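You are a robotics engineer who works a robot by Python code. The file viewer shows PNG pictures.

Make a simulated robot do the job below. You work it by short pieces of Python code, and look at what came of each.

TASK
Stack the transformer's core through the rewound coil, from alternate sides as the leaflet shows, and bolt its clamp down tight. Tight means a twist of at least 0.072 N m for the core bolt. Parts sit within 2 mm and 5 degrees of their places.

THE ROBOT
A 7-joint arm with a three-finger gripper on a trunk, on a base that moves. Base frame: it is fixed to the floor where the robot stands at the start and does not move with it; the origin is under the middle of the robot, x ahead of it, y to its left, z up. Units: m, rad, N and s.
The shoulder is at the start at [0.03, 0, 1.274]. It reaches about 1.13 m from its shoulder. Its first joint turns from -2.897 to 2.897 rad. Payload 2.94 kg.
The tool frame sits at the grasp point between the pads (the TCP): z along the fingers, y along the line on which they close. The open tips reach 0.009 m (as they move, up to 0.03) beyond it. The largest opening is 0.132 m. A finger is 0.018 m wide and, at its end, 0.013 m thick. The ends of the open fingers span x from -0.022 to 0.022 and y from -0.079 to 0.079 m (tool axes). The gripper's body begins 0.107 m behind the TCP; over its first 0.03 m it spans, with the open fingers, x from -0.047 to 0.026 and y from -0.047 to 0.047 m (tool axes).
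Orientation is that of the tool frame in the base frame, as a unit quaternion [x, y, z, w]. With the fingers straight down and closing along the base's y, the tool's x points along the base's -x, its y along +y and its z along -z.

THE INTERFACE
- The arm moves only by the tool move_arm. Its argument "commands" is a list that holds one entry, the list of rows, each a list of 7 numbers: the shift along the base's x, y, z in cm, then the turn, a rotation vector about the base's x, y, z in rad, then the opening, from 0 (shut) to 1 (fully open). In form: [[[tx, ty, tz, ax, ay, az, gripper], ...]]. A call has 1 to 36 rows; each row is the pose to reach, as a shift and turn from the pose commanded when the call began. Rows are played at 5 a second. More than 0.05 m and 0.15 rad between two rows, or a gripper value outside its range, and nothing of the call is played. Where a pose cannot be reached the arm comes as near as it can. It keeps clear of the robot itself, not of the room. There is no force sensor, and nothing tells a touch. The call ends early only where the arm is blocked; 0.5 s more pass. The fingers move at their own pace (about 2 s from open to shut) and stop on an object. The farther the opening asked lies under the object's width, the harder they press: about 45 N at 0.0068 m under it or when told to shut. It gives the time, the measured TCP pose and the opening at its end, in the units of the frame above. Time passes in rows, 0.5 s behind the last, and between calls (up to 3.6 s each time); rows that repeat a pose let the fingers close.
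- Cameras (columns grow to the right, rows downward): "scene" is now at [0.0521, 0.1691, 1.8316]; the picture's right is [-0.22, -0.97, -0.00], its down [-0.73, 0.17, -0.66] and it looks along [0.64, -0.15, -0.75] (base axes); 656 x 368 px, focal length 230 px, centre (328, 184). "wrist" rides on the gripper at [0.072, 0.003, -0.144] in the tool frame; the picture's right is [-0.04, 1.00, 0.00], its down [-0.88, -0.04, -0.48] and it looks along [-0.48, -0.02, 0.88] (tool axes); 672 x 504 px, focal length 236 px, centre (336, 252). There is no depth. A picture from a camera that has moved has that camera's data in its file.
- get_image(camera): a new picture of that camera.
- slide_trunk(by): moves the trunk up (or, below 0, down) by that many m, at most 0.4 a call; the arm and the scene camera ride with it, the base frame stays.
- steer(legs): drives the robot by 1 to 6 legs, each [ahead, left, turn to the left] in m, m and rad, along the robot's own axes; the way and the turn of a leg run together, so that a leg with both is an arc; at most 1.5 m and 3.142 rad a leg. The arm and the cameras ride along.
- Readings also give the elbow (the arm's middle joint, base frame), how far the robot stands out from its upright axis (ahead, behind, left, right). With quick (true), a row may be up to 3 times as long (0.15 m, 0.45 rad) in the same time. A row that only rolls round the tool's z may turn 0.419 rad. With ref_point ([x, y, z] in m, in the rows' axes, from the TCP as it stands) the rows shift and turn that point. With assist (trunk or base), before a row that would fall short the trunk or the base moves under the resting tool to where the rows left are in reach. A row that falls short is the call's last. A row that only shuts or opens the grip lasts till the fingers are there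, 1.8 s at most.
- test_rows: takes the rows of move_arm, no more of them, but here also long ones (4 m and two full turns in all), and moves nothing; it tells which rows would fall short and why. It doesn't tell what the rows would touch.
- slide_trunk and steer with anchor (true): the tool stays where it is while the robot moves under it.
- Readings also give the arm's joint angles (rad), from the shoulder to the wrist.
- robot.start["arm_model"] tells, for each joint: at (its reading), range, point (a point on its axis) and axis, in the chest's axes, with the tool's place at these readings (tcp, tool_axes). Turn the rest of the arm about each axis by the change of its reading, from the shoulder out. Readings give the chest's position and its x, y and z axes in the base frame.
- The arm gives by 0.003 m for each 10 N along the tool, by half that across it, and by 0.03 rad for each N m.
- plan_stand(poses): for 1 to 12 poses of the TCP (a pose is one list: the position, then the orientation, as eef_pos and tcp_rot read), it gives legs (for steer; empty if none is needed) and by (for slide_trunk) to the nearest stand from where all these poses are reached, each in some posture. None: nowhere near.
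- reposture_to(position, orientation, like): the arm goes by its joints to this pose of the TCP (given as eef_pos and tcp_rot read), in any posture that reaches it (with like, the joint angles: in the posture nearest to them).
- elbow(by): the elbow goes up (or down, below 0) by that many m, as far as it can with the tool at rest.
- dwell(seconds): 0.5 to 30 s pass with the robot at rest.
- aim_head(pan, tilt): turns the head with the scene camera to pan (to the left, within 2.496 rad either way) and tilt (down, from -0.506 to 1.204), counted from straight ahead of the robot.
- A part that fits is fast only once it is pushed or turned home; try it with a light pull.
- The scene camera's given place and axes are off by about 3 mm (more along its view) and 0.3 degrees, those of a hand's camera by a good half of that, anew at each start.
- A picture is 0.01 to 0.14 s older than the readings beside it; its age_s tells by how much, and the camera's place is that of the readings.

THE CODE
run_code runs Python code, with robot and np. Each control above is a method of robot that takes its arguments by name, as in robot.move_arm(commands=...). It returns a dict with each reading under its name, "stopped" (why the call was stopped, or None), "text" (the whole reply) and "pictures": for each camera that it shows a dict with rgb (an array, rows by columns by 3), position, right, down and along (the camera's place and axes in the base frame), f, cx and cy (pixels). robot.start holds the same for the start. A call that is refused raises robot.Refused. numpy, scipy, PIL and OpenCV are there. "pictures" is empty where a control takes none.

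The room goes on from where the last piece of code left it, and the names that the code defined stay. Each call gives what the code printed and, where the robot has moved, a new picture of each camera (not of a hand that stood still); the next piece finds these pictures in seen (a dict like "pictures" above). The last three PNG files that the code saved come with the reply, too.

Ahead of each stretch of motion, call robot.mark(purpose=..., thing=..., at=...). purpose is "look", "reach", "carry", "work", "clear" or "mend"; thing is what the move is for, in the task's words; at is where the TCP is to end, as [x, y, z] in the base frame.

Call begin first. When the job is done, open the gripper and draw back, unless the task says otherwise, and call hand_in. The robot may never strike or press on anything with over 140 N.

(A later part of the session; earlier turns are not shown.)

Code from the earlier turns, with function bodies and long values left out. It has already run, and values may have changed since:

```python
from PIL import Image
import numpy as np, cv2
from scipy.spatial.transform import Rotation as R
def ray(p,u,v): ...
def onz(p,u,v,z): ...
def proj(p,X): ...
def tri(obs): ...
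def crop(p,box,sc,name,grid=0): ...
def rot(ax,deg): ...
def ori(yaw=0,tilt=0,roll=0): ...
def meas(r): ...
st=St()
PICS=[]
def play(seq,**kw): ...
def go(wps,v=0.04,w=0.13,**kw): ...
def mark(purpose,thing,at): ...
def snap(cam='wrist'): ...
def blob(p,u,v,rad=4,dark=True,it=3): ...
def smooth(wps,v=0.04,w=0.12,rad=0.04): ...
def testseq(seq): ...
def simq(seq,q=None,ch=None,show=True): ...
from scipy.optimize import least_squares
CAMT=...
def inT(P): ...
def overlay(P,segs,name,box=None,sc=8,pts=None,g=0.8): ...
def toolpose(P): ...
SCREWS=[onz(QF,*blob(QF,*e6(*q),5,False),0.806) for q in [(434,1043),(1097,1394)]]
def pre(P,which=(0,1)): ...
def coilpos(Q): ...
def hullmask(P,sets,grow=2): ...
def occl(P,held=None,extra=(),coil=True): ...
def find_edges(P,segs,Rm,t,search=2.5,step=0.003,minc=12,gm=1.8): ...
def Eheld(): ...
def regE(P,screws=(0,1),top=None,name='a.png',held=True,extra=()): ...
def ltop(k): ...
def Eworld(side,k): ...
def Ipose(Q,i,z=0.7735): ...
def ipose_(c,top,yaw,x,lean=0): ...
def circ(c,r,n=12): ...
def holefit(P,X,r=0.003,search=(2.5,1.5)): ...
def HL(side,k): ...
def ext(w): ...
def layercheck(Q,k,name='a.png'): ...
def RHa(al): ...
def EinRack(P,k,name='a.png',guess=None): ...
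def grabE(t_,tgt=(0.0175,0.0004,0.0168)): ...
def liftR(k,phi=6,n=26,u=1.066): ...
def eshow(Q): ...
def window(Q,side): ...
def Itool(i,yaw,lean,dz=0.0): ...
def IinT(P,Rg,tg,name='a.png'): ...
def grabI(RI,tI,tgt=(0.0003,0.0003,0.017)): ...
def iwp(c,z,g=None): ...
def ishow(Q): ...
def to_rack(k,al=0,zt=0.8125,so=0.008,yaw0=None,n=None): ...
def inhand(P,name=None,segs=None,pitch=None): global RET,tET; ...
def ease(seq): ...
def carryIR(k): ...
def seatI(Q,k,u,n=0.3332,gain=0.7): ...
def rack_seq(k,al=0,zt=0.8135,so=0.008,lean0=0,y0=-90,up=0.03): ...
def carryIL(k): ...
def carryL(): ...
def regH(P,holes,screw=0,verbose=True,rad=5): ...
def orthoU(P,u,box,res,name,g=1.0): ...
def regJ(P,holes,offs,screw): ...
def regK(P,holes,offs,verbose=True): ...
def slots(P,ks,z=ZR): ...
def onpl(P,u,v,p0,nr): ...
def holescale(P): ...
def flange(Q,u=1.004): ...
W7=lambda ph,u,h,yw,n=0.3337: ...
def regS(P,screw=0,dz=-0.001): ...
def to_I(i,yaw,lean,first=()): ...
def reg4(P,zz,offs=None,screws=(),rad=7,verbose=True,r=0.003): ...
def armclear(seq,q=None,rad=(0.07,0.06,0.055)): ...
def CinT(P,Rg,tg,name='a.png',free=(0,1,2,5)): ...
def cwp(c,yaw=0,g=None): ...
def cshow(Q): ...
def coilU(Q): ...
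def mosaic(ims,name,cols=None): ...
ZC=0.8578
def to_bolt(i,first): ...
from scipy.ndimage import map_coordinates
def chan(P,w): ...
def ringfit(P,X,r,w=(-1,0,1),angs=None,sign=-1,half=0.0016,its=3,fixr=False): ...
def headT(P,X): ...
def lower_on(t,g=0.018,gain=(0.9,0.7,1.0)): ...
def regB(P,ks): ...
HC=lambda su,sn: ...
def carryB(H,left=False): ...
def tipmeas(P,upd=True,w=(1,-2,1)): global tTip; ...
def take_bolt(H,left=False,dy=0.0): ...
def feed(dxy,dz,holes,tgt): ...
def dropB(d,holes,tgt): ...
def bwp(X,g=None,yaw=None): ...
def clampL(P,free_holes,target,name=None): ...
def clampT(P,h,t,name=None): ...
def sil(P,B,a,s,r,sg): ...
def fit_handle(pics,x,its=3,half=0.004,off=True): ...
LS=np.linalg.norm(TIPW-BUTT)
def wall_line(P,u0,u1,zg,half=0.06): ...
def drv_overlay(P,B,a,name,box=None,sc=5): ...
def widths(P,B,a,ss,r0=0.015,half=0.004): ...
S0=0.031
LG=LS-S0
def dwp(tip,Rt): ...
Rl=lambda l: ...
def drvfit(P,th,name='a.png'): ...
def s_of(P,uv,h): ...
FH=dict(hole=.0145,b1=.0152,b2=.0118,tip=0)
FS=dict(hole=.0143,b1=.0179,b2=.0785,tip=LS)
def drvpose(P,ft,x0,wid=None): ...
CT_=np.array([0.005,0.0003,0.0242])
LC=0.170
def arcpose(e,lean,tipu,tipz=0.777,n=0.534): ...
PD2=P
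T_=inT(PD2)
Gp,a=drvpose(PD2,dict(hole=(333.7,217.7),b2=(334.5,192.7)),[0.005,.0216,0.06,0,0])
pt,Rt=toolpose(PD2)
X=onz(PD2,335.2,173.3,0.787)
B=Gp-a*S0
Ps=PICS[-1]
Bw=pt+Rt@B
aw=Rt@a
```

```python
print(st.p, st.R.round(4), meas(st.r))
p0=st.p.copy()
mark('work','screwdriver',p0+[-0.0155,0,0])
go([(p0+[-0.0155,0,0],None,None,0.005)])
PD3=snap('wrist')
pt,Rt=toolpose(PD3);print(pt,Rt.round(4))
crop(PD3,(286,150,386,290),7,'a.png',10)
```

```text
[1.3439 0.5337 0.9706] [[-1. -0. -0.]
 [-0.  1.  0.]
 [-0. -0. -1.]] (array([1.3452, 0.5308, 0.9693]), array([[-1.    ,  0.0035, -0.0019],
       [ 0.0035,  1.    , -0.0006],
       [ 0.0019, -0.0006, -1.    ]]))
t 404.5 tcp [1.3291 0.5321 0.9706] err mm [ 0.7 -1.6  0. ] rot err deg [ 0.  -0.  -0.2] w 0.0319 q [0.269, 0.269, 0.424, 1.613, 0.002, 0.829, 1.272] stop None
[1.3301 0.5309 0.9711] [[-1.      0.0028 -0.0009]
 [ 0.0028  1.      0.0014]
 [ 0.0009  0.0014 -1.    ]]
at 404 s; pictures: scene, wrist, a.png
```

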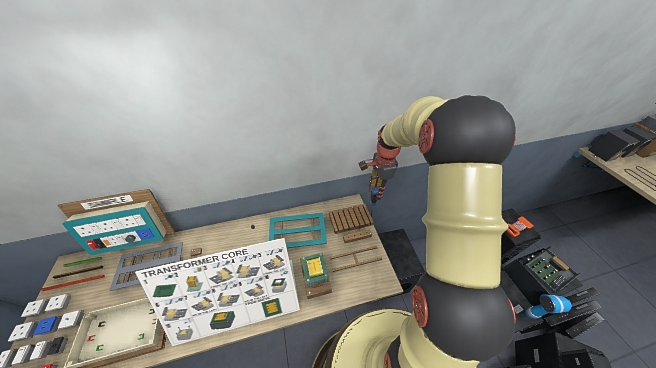

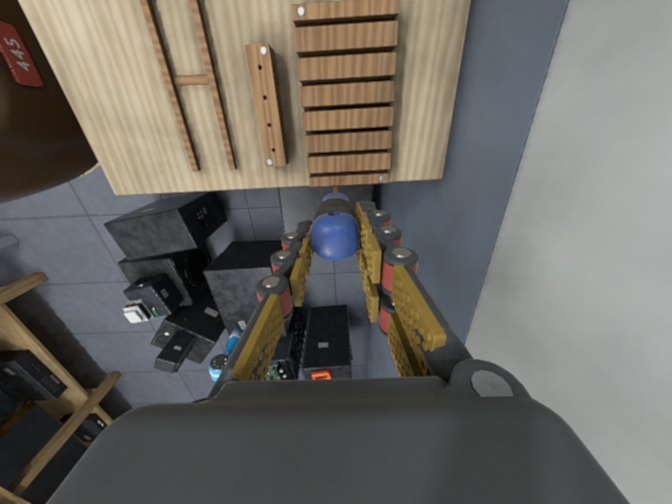

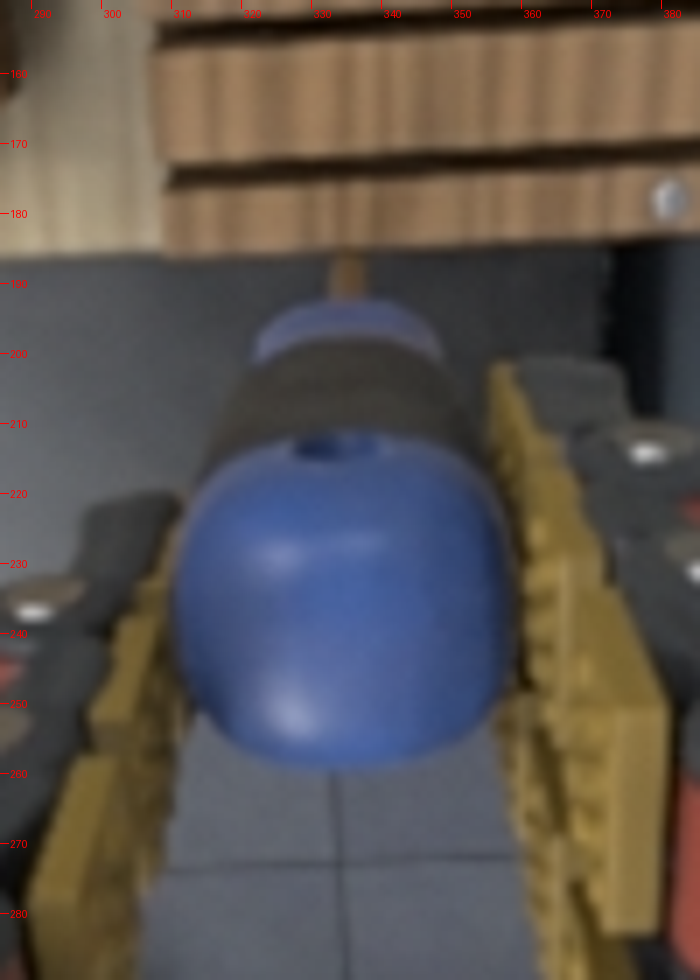

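```python
p0=st.p.copy()
mark('carry','screwdriver',[1.27,0.49,1.045])
play(smooth([(p0+[0.005,0,0.004],st.R,st.g),(p0+[0.005,0,0.04],st.R,st.g),(np.array([1.24,0.415,1.065]),st.R,st.g)],v=0.02,rad=0.01))
PD4=snap('wrist');PS4=snap('scene')
pt,Rt=toolpose(PD4);print(pt,Rt.round(4))
crop(PD4,(311,165,361,225),14,'a.png',10)
crop(PD4,(286,150,386,290),7,'b.png',10)
```

```text
t 407.2 tcp [1.2377 0.4132 1.0636] err mm [-2.3 -1.8 -1.4] rot err deg [-0.05  0.58 -0.31] w 0.0319 q [0.159, -0.113, 0.408, 1.925, 0.014, 0.923, 1.375] stop None
[1.24   0.412  1.0667] [[-0.9999  0.0051 -0.0116]
 [ 0.0052  1.     -0.0022]
 [ 0.0116 -0.0022 -0.9999]]
at 407 s; pictures: scene, wrist, a.png, b.png
```

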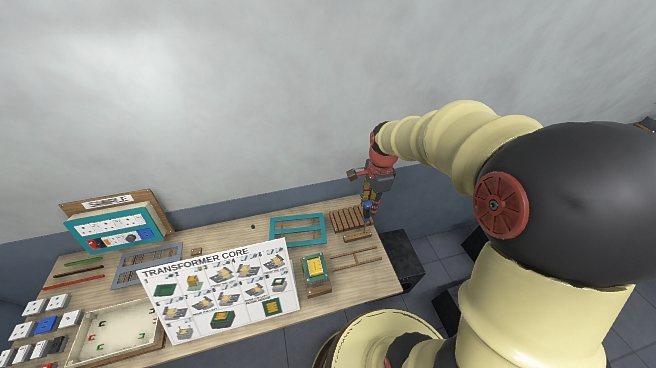

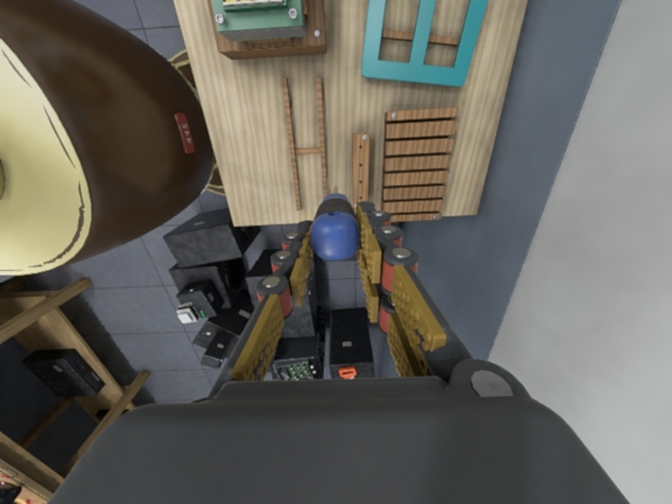

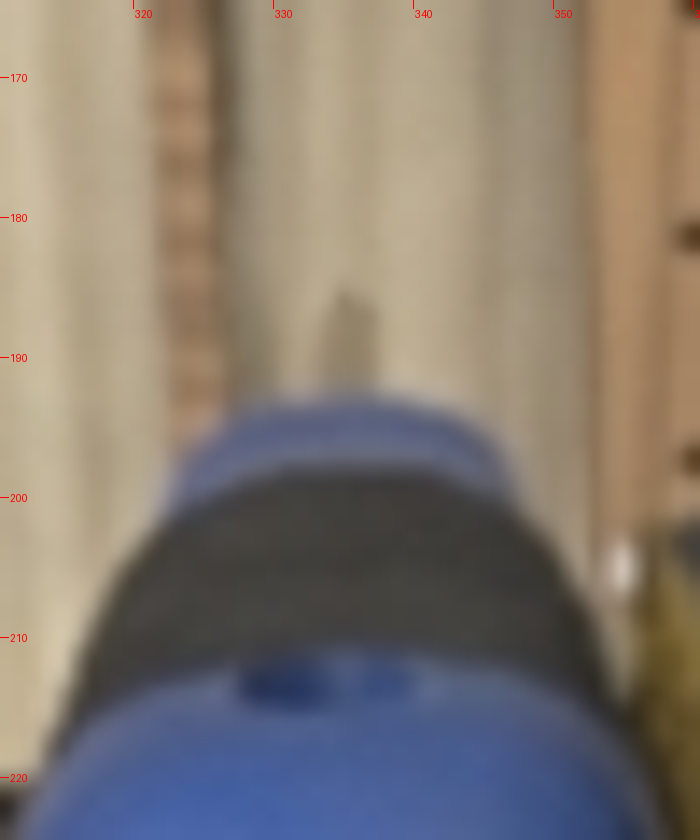

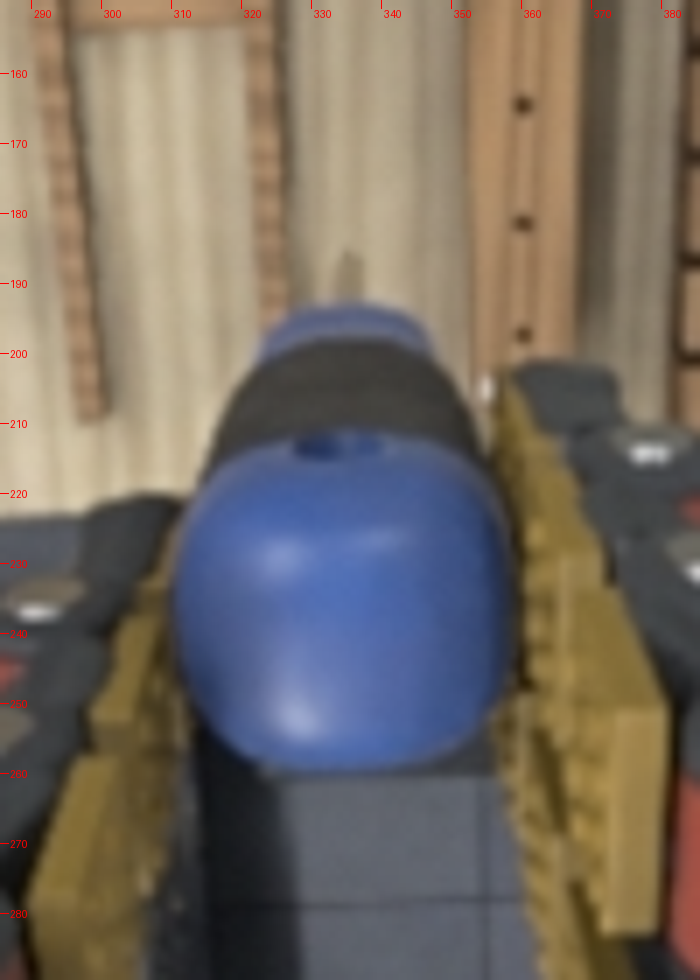

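```python
print(st.r['text'])
tD=np.array([-0.002,0.0,0.1955])
def dw(tip,yaw): 
    Rt=ori(yaw);return (np.array(tip,float)-Rt@tD,Rt,st.g)
h=HC(1,1)
seq=smooth([dw([1.12,0.385,0.893],-20),dw([h[0],h[1],0.885],30)],v=0.03,w=0.14,rad=0.02)
print(len(seq));testseq(seq);simq(seq[::3])
```

```text
time_s: 407.2
eef_pos: [1.2669, -0.3126, 1.0636]
tcp_rot: [0.281, 0.96, 0.001, -0.005]
width: 0.0319
joint angles: [0.159, -0.113, 0.408, 1.925, 0.014, 0.923, 1.375]
elbow: [1.0272, -0.578, 1.5511]
joints allow a turn about the tool's z of: [1.571, -4.363]
trunk travel left (down, up): [-0.187, 0.353]
robot x, y, heading: [0.9529, -0.6609, 0.976]
stands out: [0.519, 0.294, 0.275, 0.27]
chest position: [0.9555, -0.656, 1.1255]
chest axes: [[0.5611, 0.8277, -0.0032], [-0.8278, 0.5611, -0.0005], [0.0014, 0.0029, 1.0]]
head pan, tilt: [-0.227, 0.848]
15
every row is in reach
[1.226 0.411 1.068] [ 0.13 -0.11  0.41  1.92  0.    0.93  1.27] 
[1.185 0.4   1.076] [ 0.04 -0.15  0.4   1.95  0.    0.94  0.94] 
[1.143 0.389 1.084] [-0.06 -0.18  0.39  1.98  0.    0.95  0.62] 
[1.107 0.381 1.087] [-0.15 -0.2   0.39  1.99  0.    0.96  0.29] 
[1.079 0.375 1.083] [-0.23 -0.2   0.4   1.99  0.    0.95 -0.05]
at 407 s; pictures: scene, wrist
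```

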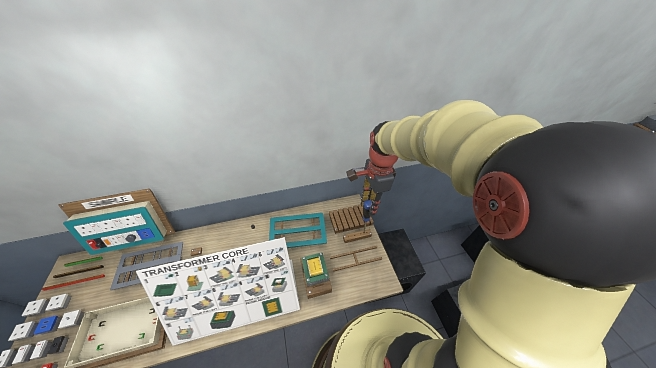

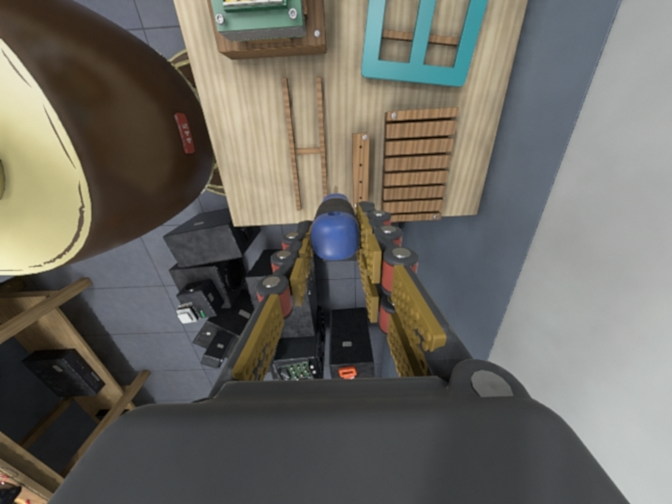

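```python
mark('carry','screwdriver',seq[-1][0])
play(seq)
PB0=snap('wrist');PS0=snap('scene')
pt,Rt=toolpose(PB0);print(pt,Rt.round(4))
crop(PB0,(256,110,416,230),7,'a.png',10)
print([proj(PB0,HC(a,b)+[0,0,0.0077]).round(1) for a in (-1,1) for b in (-1,1)],proj(PB0,np.array(SCREWS)))
```

```text
t 411.3 tcp [1.0593 0.3705 1.0793] err mm [ 0.  -1.  -1.2] rot err deg [-0.08  0.14  0.05] w 0.0319 q [-0.284, -0.211, 0.407, 2.0, 0.003, 0.946, -0.272] stop None
[1.0581 0.3724 1.0798] [[ 0.5013 -0.8653 -0.0021]
 [-0.8653 -0.5013 -0.0014]
 [ 0.0001  0.0025 -1.    ]]
[array([402., 151.]), array([371.8, 200.9]), array([362.5, 126.9]), array([334.8, 181.2])] [[402.2867 134.1536]
 [328.8939 184.6984]]
at 411 s; pictures: scene, wrist, a.png
```

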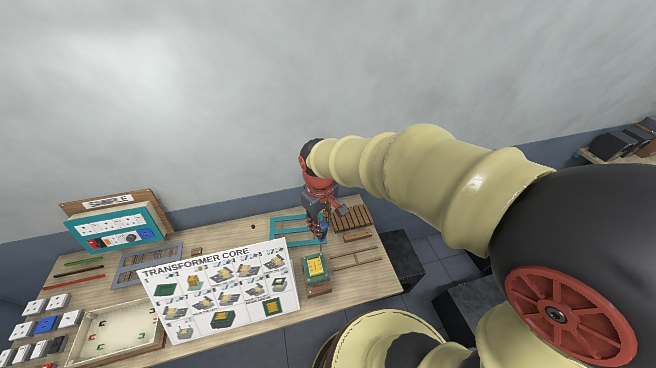

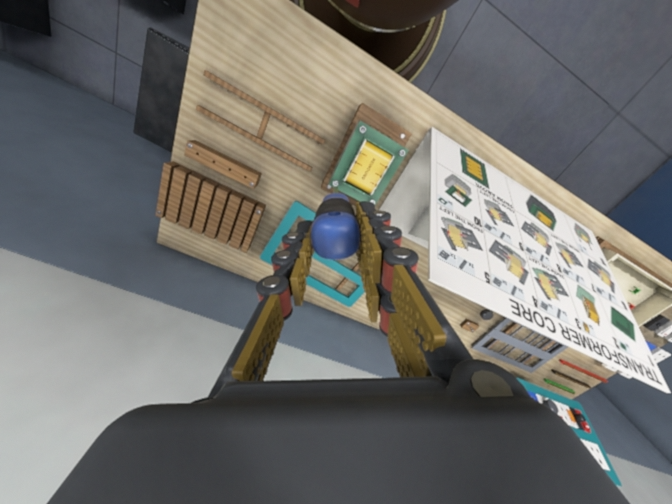

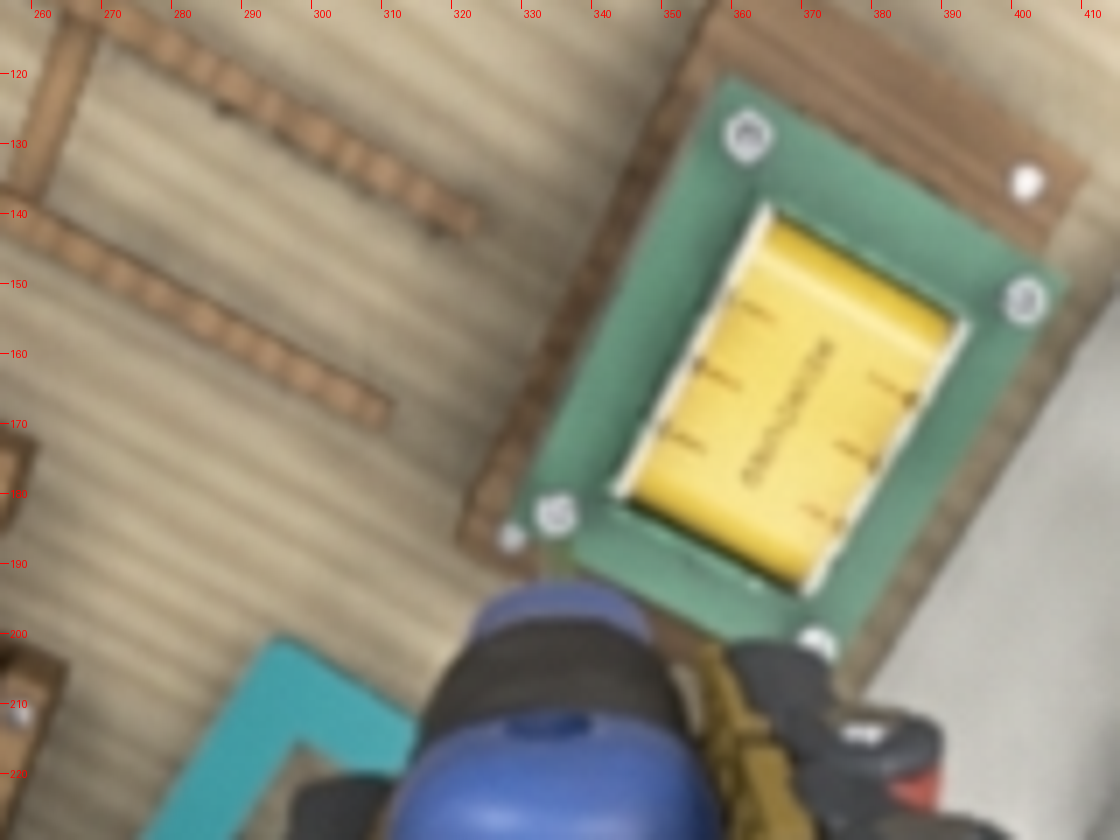

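```python
def roll(dyaw,step=22.5):
    n=int(np.ceil(abs(dyaw)/step-1e-9));return [(st.p.copy(),rot('z',dyaw*(i+1)/n)@st.R,st.g) for i in range(n)]
seq=roll(135);ok=testseq(seq)
if ok:
    mark('reach','core bolt',st.p)
    play(seq)
    PB1=snap('wrist')
    pt,Rt=toolpose(PB1);print(pt,Rt.round(4))
    crop(PB1,(256,110,416,230),7,'a.png',10)
    print([proj(PB1,HC(a,b)+[0,0,0.0077]).round(1) for a in (-1,1) for b in (-1,1)],proj(PB1,np.array(SCREWS)))
```

```text
every row is in reach
t 413.1 tcp [1.0596 0.3701 1.079 ] err mm [ 0.3 -1.4 -1.5] rot err deg [ 0.02 -0.16 -0.22] w 0.0319 q [-0.288, -0.218, 0.412, 1.998, -0.003, 0.944, -2.618] stop None
[1.0582 0.371  1.0807] [[ 0.2623  0.965   0.0038]
 [ 0.965  -0.2623  0.0021]
 [ 0.0031  0.0031 -1.    ]]
[array([312.8, 238.5]), array([294.4, 192.8]), array([349.7, 227.6]), array([334.7, 179.6])] [[318.3245 236.017 ]
 [331.3362 159.7758]]
at 413 s; pictures: scene, wrist, a.png
```

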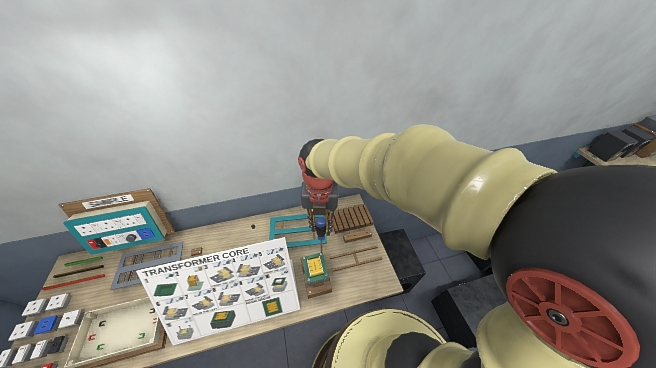

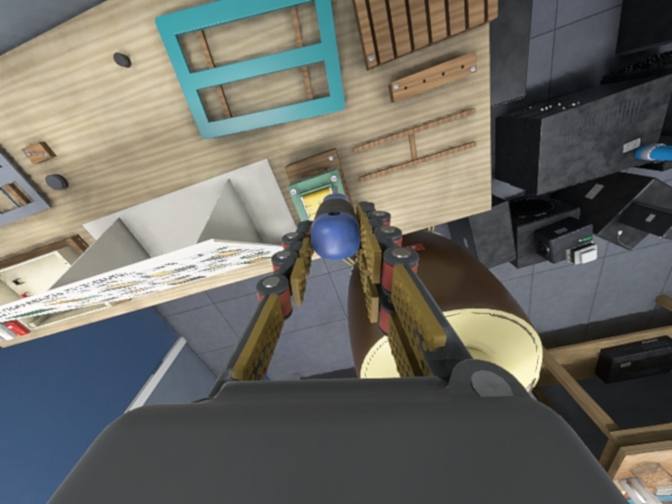

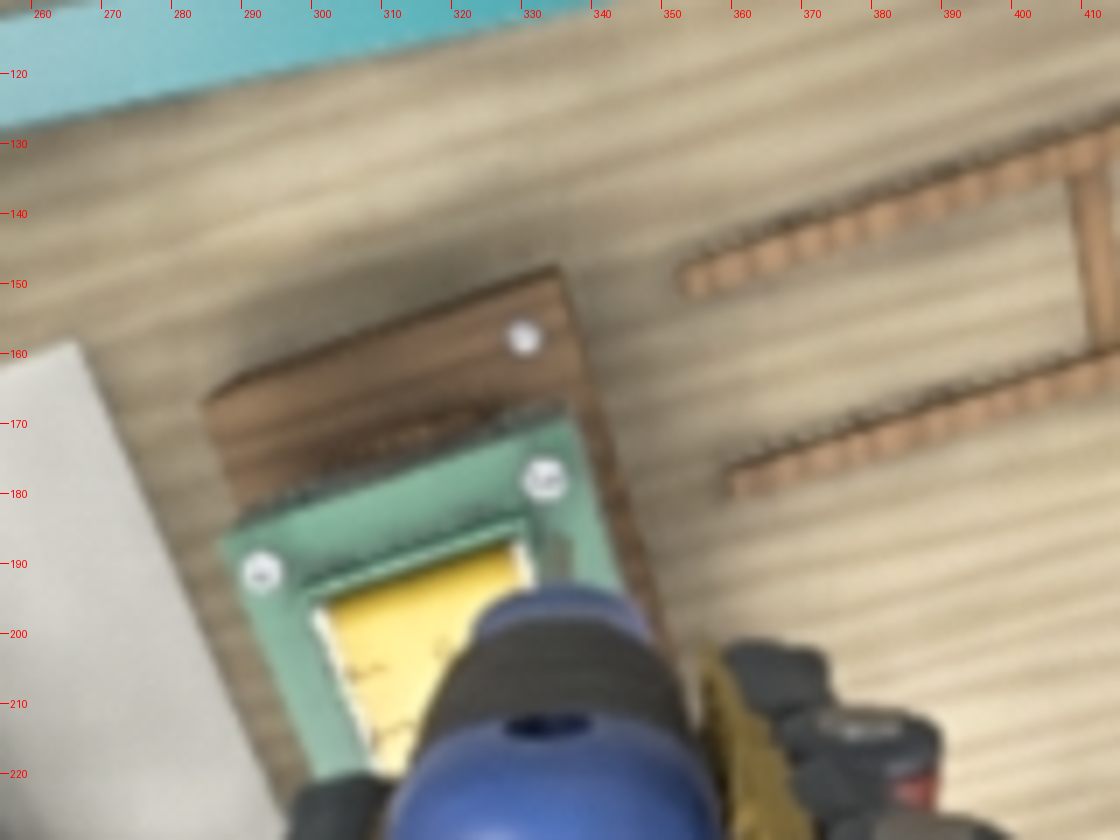

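```python
def headpx(P,uv,rad=4.2):
    # centroid of the bright (non green) disc
    im=P['rgb'].astype(float);u,v=uv
    for _ in range(5):
        ys,xs=np.mgrid[int(v)-7:int(v)+9,int(u)-7:int(u)+9];a=im[ys,xs];d=np.hypot(xs-u,ys-v)
        gch=a[...,1]-0.5*(a[...,0]+a[...,2])  # greenness
        bg=np.percentile(gch[(d>rad)&(d<rad+1.5)],70);w=np.clip((bg*0.75-gch)/(bg*0.75),0,1)*(d<=rad)
        u,v=(w*xs).sum()/w.sum(),(w*ys).sum()/w.sum()
    return np.array([u,v])
def toT(uv,z):
    o,d=ray(CAMT,*uv);return o+d*(z-o[2])/d[2]
b0=headpx(PB0,(335,182.7));b1=headpx(PB1,(333.3,178));print(b0,b1)
for zz in (0.212,0.2143,0.217):
    B0=toT((335.0,182.8),zz)[:2];B1=toT((333.3,178),zz)[:2]
    # tool frame rotated by +135 about world z = -135 about tool z; world point in tool frame rotates +135
    c_,s_=np.cos(np.radians(135)),np.sin(np.radians(135));M=np.array([[c_,-s_],[s_,c_]])
    c=np.linalg.solve(np.eye(2)-M,B1-M@B0);print(zz,B0*1000,B1*1000,'axis',c*1000)
ims=[crop(P,(320,170,350,220),14,'x.png',10) for P in (PD3,PD4,PB0,PB1)];mosaic(ims,'a.png')
print(toT((335.3,186),0.1955),toT((335.3,185),0.1955))
```

```text
[334.984  183.0279] [333.3115 177.9288]
0.212 [-2.4052 -0.8662] [ 4.5652 -3.034 ] axis [ 1.529  -0.5065]
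0.2143 [-2.8974 -0.8978] [ 4.1182 -3.0796] axis [ 1.0623 -0.5357]
0.217 [-3.4752 -0.9348] [ 3.5935 -3.1331] axis [ 0.5144 -0.57  ]
[-0.0033 -0.0004  0.1955] [-0.0019 -0.0004  0.1955]
at 413 s; pictures: x.png, a.png
```

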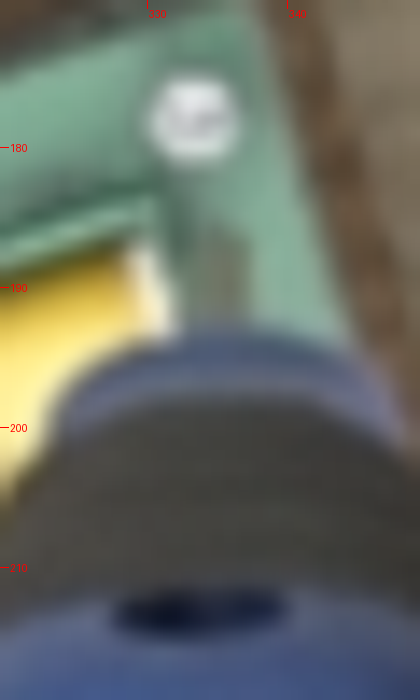

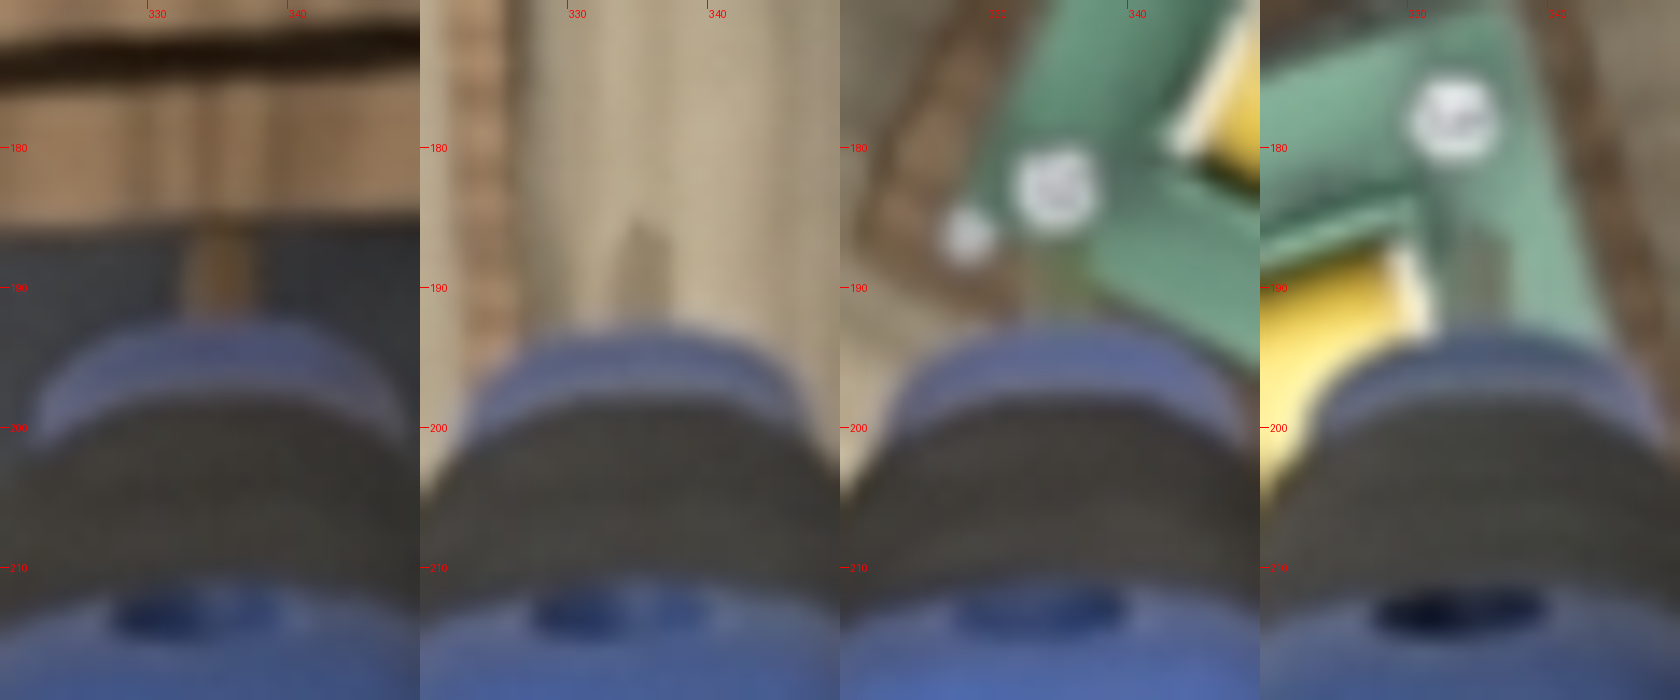

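```python
def hmap(P,uv):
    # nearest surface hit among known boxes; None if off the bench or on the leaflet
    boxes=[(0.872,1.005,1.048,0.303,0.363),(ZC,0.985,1.068,0.283,0.383),(0.806,0.982,1.069,0.26,0.405),(0.787,1.148,1.333,0.495,0.606),(0.784,1.183,1.299,0.44,0.47),(0.775,0.878,1.109,0.448,0.612),(0.7605,0.2,1.338,0.198,0.686)]
    o,d=ray(P,*uv)
    if d[2]>-0.3: return None
    # leaflet volume
    for z in np.arange(0.765,1.03,0.01):
        X=o+d*(z-o[2])/d[2]
        if 0.51<X[0]<0.955 and 0.222+(z-0.763)*0.58<X[1]<0.46: return None
    for z,u0,u1,n0,n1 in boxes:
        X=o+d*(z-o[2])/d[2]
        if u0<X[0]<u1 and n0<X[1]<n1: return X
    return None
HM=np.full((504,672),255,np.uint8)
cv2.fillPoly(HM,[np.array([(0,504),(60,420),(200,370),(245,275),(280,215),(312,180),(358,180),(395,200),(428,245),(480,345),(560,385),(672,504)])],0)
def nrm(P):
    g=np.log(P['rgb'].astype(np.float32).mean(2)+8);g=cv2.GaussianBlur(g,(0,0),0.7)-cv2.GaussianBlur(g,(0,0),5);return np.clip(128+g*220,0,255).astype(np.uint8)
def moved(P,x,piv):
    Rm=R.from_rotvec(x[3:]).as_matrix();Q=dict(P);Q['position']=piv+Rm@(P['position']-piv)+x[:3]
    for k in ('right','down','along'): Q[k]=Rm@P[k]
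    return Q
def relpose(Pr,P,verbose=True):
    A=nrm(Pr);Bq=nrm(P)
    pts=cv2.goodFeaturesToTrack(A,500,0.03,6,mask=HM,blockSize=5)[:,0]
    W=[hmap(Pr,p_) for p_ in pts];X=np.array([w for w in W if w is not None]);Q=dict(P)
    for it in range(2):
        XX=[];UV=[]
        for z in np.unique(X[:,2].round(4)):
            Xs=X[np.abs(X[:,2]-z)<2e-4];c4=np.array([[1,.3,z],[1.1,.3,z],[1.1,.4,z],[1,.4,z]])
            Hh=cv2.getPerspectiveTransform(proj(Pr,c4).astype(np.float32),proj(Q,c4).astype(np.float32))
            Aw=cv2.warpPerspective(A,Hh,(672,504),flags=cv2.INTER_CUBIC,borderValue=128);p0=proj(Q,Xs).astype(np.float32)
            p1,s_,e_=cv2.calcOpticalFlowPyrLK(Aw,Bq,p0.reshape(-1,1,2),None,winSize=(11,11),maxLevel=2 if it==0 else 0,criteria=(3,40,0.003))
            for x_,q_,ss,ee in zip(Xs,p1[:,0],s_[:,0],e_[:,0]):
                if ss and ee<22 and 8<q_[0]<664 and 8<q_[1]<496 and HM[int(q_[1]),int(q_[0])]: XX.append(x_);UV.append(q_)
        XX=np.array(XX);UV=np.array(UV);piv=np.array([1.03,.33,.86])
        so=least_squares(lambda x:(proj(moved(Q,x,piv),XX)-UV).ravel(),np.zeros(6),loss='cauchy',f_scale=0.2,x_scale=[1e-3]*3+[3e-3]*3);Q=moved(Q,so.x,piv)
    if verbose: print('rel n',len(XX),'med %.2f'%np.median(np.abs(so.fun)))
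    return Q
def yawof(Rt): return np.degrees(R.from_matrix(Rt@ori(0).T).as_euler('zyx')[0])
def show(Q,lab=''):
    p,Rt=toolpose(Q);print(lab,'tcp',(p*1000).round(2),'axis@tip',((p+Rt@[0.0007,-0.0005,0.1955])*1000).round(2),'yaw %.2f'%yawof(Rt),'lean',np.degrees(Rt[:2,2]).round(2))
# absolute registration of PB0 on jig screws and bolts
Q0=dict(PB0);kn=np.array([HC(-1,-1)+[0,0,.0077],HC(1,-1)+[0,0,.0077],HC(1,1)+[0,0,.0077],SCREWS[0],SCREWS[1]])
ob=np.array([headpx(PB0,(402,152.5)),headpx(PB0,(362.3,128.7)),b0,blob(PB0,402,135.7,4,False),blob(PB0,328.7,186.2,3,False)])
so=least_squares(lambda x:(proj(moved(PB0,np.r_[x,0,0,0],np.zeros(3)),kn)-ob).ravel(),np.zeros(3),x_scale=1e-3);print(so.x*1000,so.fun.round(2))
Q0=moved(PB0,np.r_[so.x[:2],0,0,0,0],np.zeros(3));show(Q0,'Q0')
Q1=relpose(Q0,PB1);show(Q1,'Q1');print(onz(Q0,*b0,0.8655),onz(Q1,*b1,0.8655),tri([(Q0,*b0),(Q1,*b1)]))
Q4=relpose(Q0,PD4);show(Q4,'Q4');show(PD4)
```

```text
[ 1.0628 -2.1558 -0.6129] [ 0.11  0.21  0.07 -0.29 -0.2  -0.07 -0.11  0.27  0.14 -0.1 ]
Q0 tcp [1059.18  370.29 1079.78] axis@tip [1059.56  369.67  884.28] yaw 30.09 lean [-0.12 -0.08]
rel n 69 med 0.25
Q1 tcp [1057.89  369.27 1076.27] axis@tip [1059.22  370.04  880.78] yaw 164.86 lean [ 0.48 -0.01]
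[1.0579 0.3732 0.8655] [1.058  0.3748 0.8655] (array([1.0577, 0.374 , 0.8615]), [array([-0.1, -0. ]), array([-0.1,  0. ])])
rel n 76 med 0.17
Q4 tcp [1236.38  418.04 1065.97] axis@tip [1236.73  413.15  870.53] yaw -90.36 lean [ 0.31 -1.29]
 tcp [1240.04  411.99 1066.67] axis@tip [1237.07  411.07  871.19] yaw -90.29 lean [-0.66 -0.13]
at 413 s; pictures: none, as the robot has not moved
```

```python
tD=np.array([-0.0037,-0.0004,0.1955]);AX=np.array([0.0007,-0.0005])
d=st.R@np.array([0.0078,-0.0027,0.0145]);print(d)
mark('reach','core bolt',st.p+d)
go([(st.p+d*[1,1,0.5],None,None,0.008),(st.p+d,None,None,0.005)])
PB2=snap('wrist');Q2=relpose(Q1,PB2);show(Q1,'Q1');show(Q2,'Q2');print(st.p)
X=onz(Q1,*b1,0.8655);p,Rt=toolpose(Q2);print('bolt in tool',Rt.T@(X-p)*1000,proj(Q2,X))
ims=[crop(P,(320,170,350,220),14,'a.png',10) for P in (PB1,PB2)];mosaic(ims,'a.png')
```

```text
[-0.0006  0.0082 -0.0145]
t 414.3 tcp [1.0592 0.3784 1.0645] err mm [ 0.5 -1.3 -1.5] rot err deg [ 0.02 -0.16 -0.33] w 0.0319 q [-0.283, -0.19, 0.428, 1.99, -0.005, 0.911, -2.62] stop None
rel n 99 med 0.08
Q1 tcp [1057.89  369.27 1076.27] axis@tip [1059.22  370.04  880.78] yaw 164.86 lean [ 0.48 -0.01]
Q2 tcp [1057.89  376.53 1061.69] axis@tip [1059.37  377.61  866.19] yaw 164.69 lean [0.52 0.08]
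[1.0587 0.3797 1.066 ]
bolt in tool [ -2.4092  -1.0375 196.1784] [334.8276 185.2507]
at 414 s; pictures: scene, wrist, a.png
```

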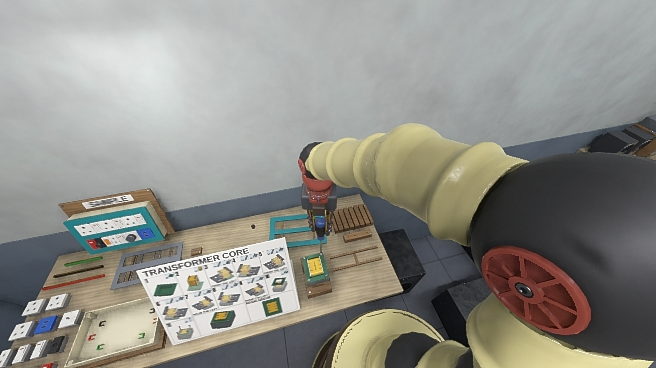

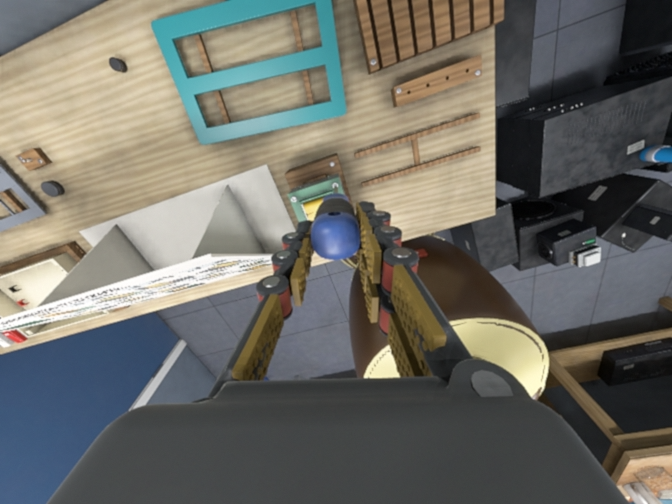

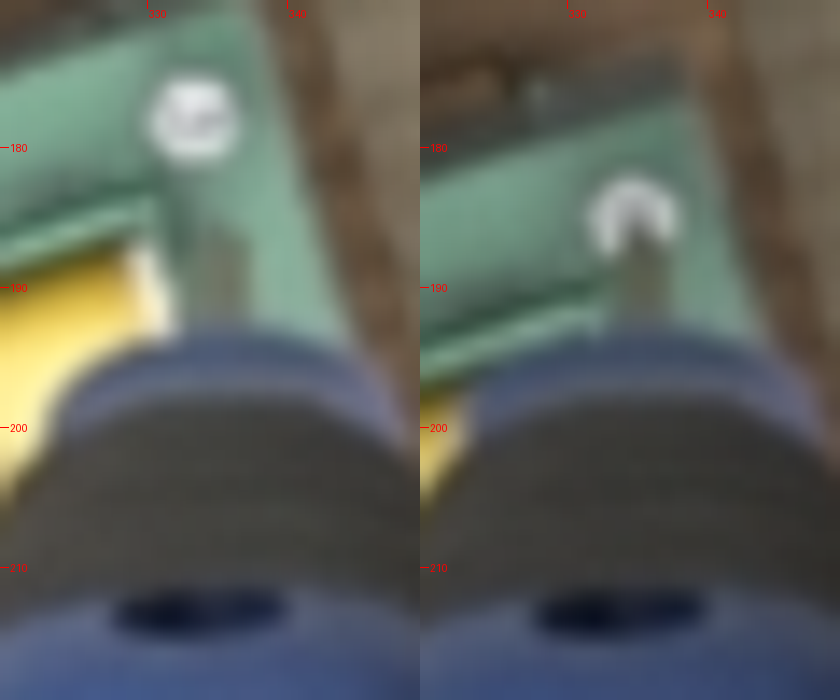

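```python
d=st.R@np.array([0.0007,-0.0008,0.0075])
mark('work','core bolt',st.p+d)
go([(st.p+d*[1,1,0.2],None,None,0.008),(st.p+d,None,None,0.003)])
PB3=snap('wrist');Q3=relpose(Q2,PB3);show(Q2,'Q2');show(Q3,'Q3');print(st.p,d)
p,Rt=toolpose(Q3);print('bolt in tool',Rt.T@(X-p)*1000,proj(Q3,X))
ims=[crop(P,(320,170,350,220),14,'a.png',10) for P in (PB2,PB3)];mosaic(ims,'a.png')
```

```text
t 415.3 tcp [1.0577 0.3804 1.0569] err mm [-0.4 -0.2 -1.6] rot err deg [ 0.02 -0.16 -0.33] w 0.0319 q [-0.283, -0.182, 0.436, 1.99, -0.003, 0.895, -2.62] stop None
rel n 101 med 0.07
Q2 tcp [1057.89  376.53 1061.69] axis@tip [1059.37  377.61  866.19] yaw 164.69 lean [0.52 0.08]
Q3 tcp [1057.51  377.76 1054.84] axis@tip [1058.96  379.15  859.35] yaw 164.71 lean [0.51 0.17]
[1.0581 0.3806 1.0585] [-0.0006  0.0009 -0.0075]
bolt in tool [ -3.7487  -0.1805 189.3263] [335.4553 187.3205]
at 415 s; pictures: scene, wrist, a.png
```

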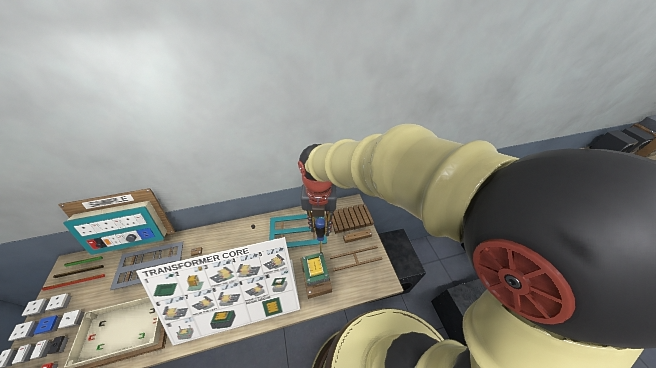

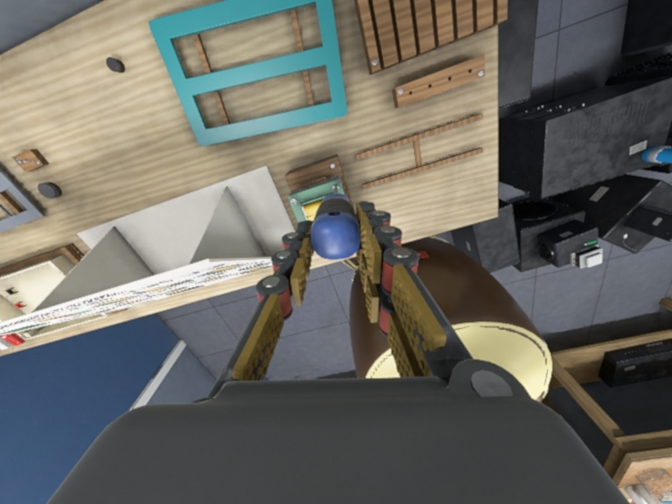

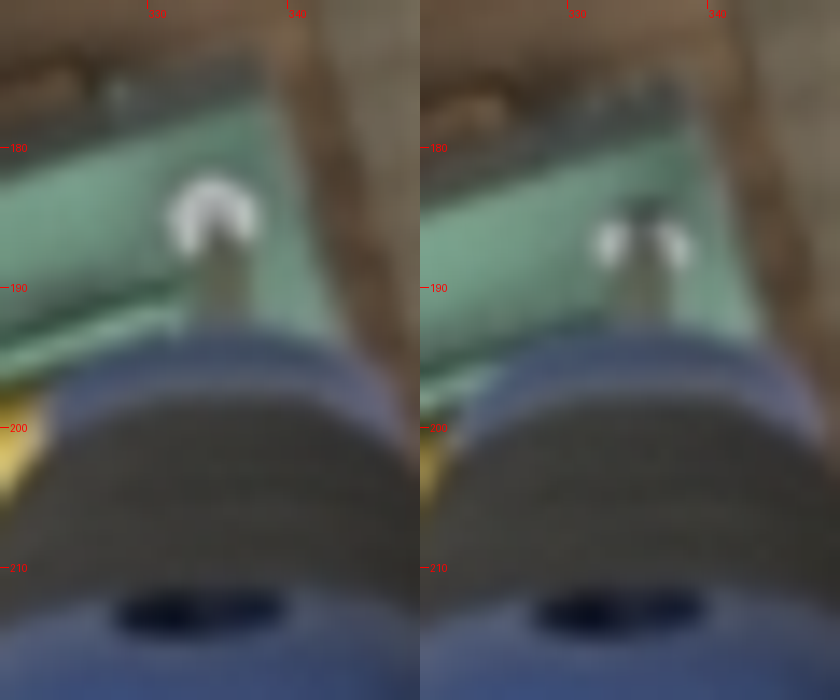

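```python
d=np.array([0,0,-0.0035])
mark('work','core bolt',st.p+d)
go([(st.p+d,None,None,0.002)])
PB4=snap('wrist');Q4=relpose(Q3,PB4);show(Q3,'Q3');show(Q4,'Q4');print(st.p,d)
p,Rt=toolpose(Q4);print('bolt in tool',Rt.T@(X-p)*1000,proj(Q4,X))
ims=[crop(P,(320,170,350,220),14,'a.png',10) for P in (PB2,PB3,PB4)];mosaic(ims,'a.png')
def hshift(Pa,Pb):
    # shift of the handle in the picture (collar, butt)
    out=[]
    for box in ((322,195,349,203),(315,208,354,222),(312,245,358,258)):
        x0,y0,x1,y1=box;a=Pa['rgb'].astype(np.float32);b=Pb['rgb'].astype(np.float32)
        fa=(a[...,2]-a[...,0])/(a.sum(2)+20);fb=(b[...,2]-b[...,0])/(b.sum(2)+20)
        ys,xs=np.mgrid[y0:y1,x0:x1]
        so=least_squares(lambda x:(map_coordinates(fb,[ys+x[1],xs+x[0]],order=1)*x[2]+x[3]-fa[ys,xs]).ravel(),[0.01,0.01,1,0],diff_step=None,x_scale=[1,1,1,.1]);out.append(so.x[:2].round(2))
    return out
print(hshift(PB2,PB3),hshift(PB2,PB4))
```

```text
t 416.2 tcp [1.0586 0.3799 1.0565] err mm [ 0.5 -0.7  1.5] rot err deg [-0.23 -0.12  0.24] w 0.0319 q [-0.283, -0.176, 0.438, 1.986, -0.002, 0.895, -2.63] stop None
rel n 121 med 0.07
Q3 tcp [1057.51  377.76 1054.84] axis@tip [1058.96  379.15  859.35] yaw 164.71 lean [0.51 0.17]
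Q4 tcp [1057.34  377.83 1052.66] axis@tip [1058.71  378.12  857.17] yaw 165.06 lean [ 0.49 -0.15]
[1.0581 0.3806 1.055 ] [ 0.      0.     -0.0035]
bolt in tool [ -2.7275  -0.205  187.1703] [335.4152 186.9338]
[array([-0.5 , -0.02]), array([ 0.1, -0. ]), array([-0.13, -0.27])] [array([-0.21,  0.02]), array([ 0.04, -0.06]), array([-0.19, -0.3 ])]
at 416 s; pictures: scene, wrist, a.png
```

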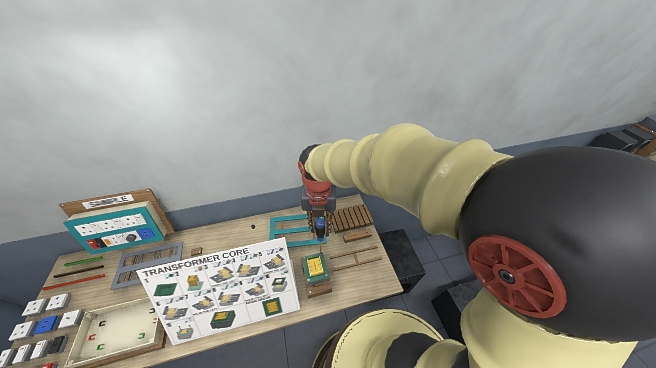

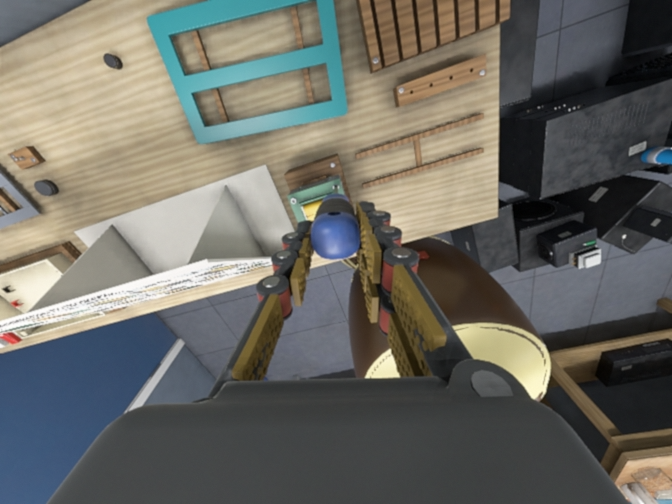

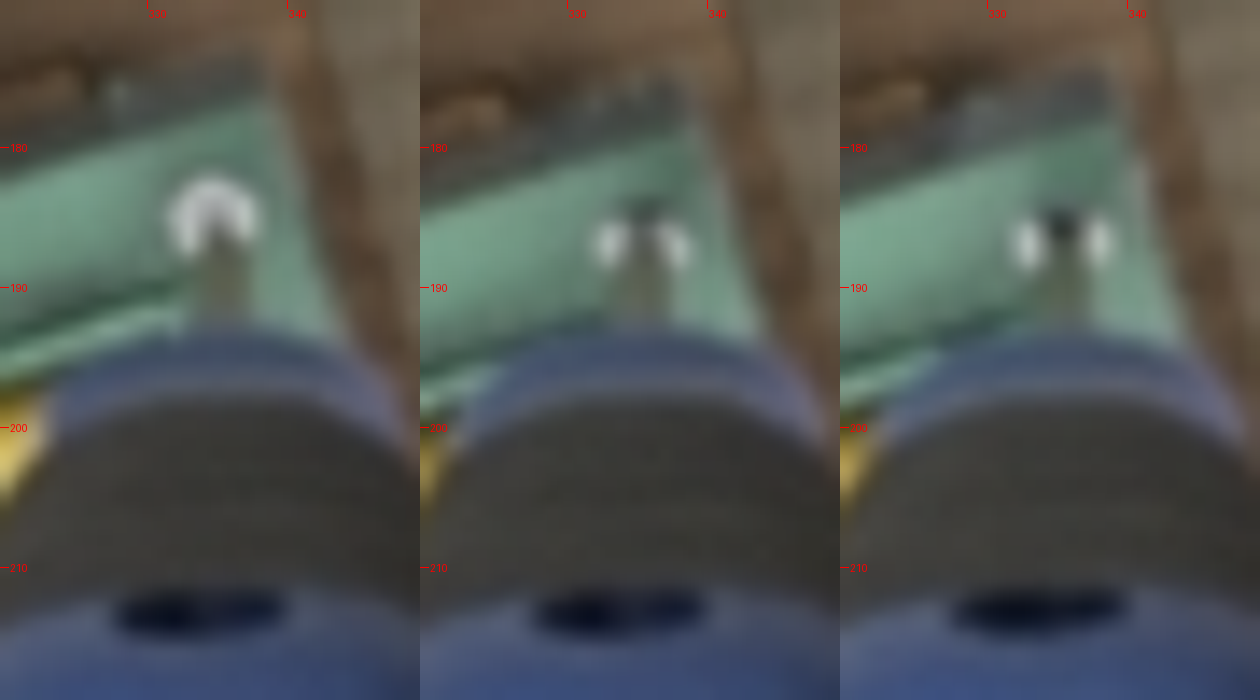

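```python
d=st.R@np.array([-0.0042,0.0003,0.001])
mark('work','core bolt',st.p+d)
go([(st.p+d,None,None,0.0015)])
PB5=snap('wrist');Q5=relpose(Q4,PB5);show(Q4,'Q4');show(Q5,'Q5');print(st.p,d)
p,Rt=toolpose(Q5);print('bolt in tool',Rt.T@(X-p)*1000,proj(Q5,X))
ims=[crop(P,(320,170,350,220),14,'a.png',10) for P in (PB2,PB4,PB5)];mosaic(ims,'a.png')
print(hshift(PB2,PB5))
```

```text
t 417.2 tcp [1.0581 0.3765 1.0556] err mm [0.8 0.1 1.6] rot err deg [ 0.62 -0.32  0.29] w 0.0319 q [-0.29, -0.19, 0.44, 2.0, -0.01, 0.88, -2.618] stop None
rel n 107 med 0.07
Q4 tcp [1057.34  377.83 1052.66] axis@tip [1058.71  378.12  857.17] yaw 165.06 lean [ 0.49 -0.15]
Q5 tcp [1056.98  375.44 1052.82] axis@tip [1058.66  378.54  857.35] yaw 165.21 lean [0.58 0.67]
[1.0573 0.3764 1.054 ] [-0.0008 -0.0041 -0.001 ]
bolt in tool [ -3.0032  -0.0742 187.3021] [335.5287 187.1076]
[array([-0.28,  0.18]), array([ 0.01, -0.05]), array([-0.17, -0.47])]
at 417 s; pictures: scene, wrist, a.png
```

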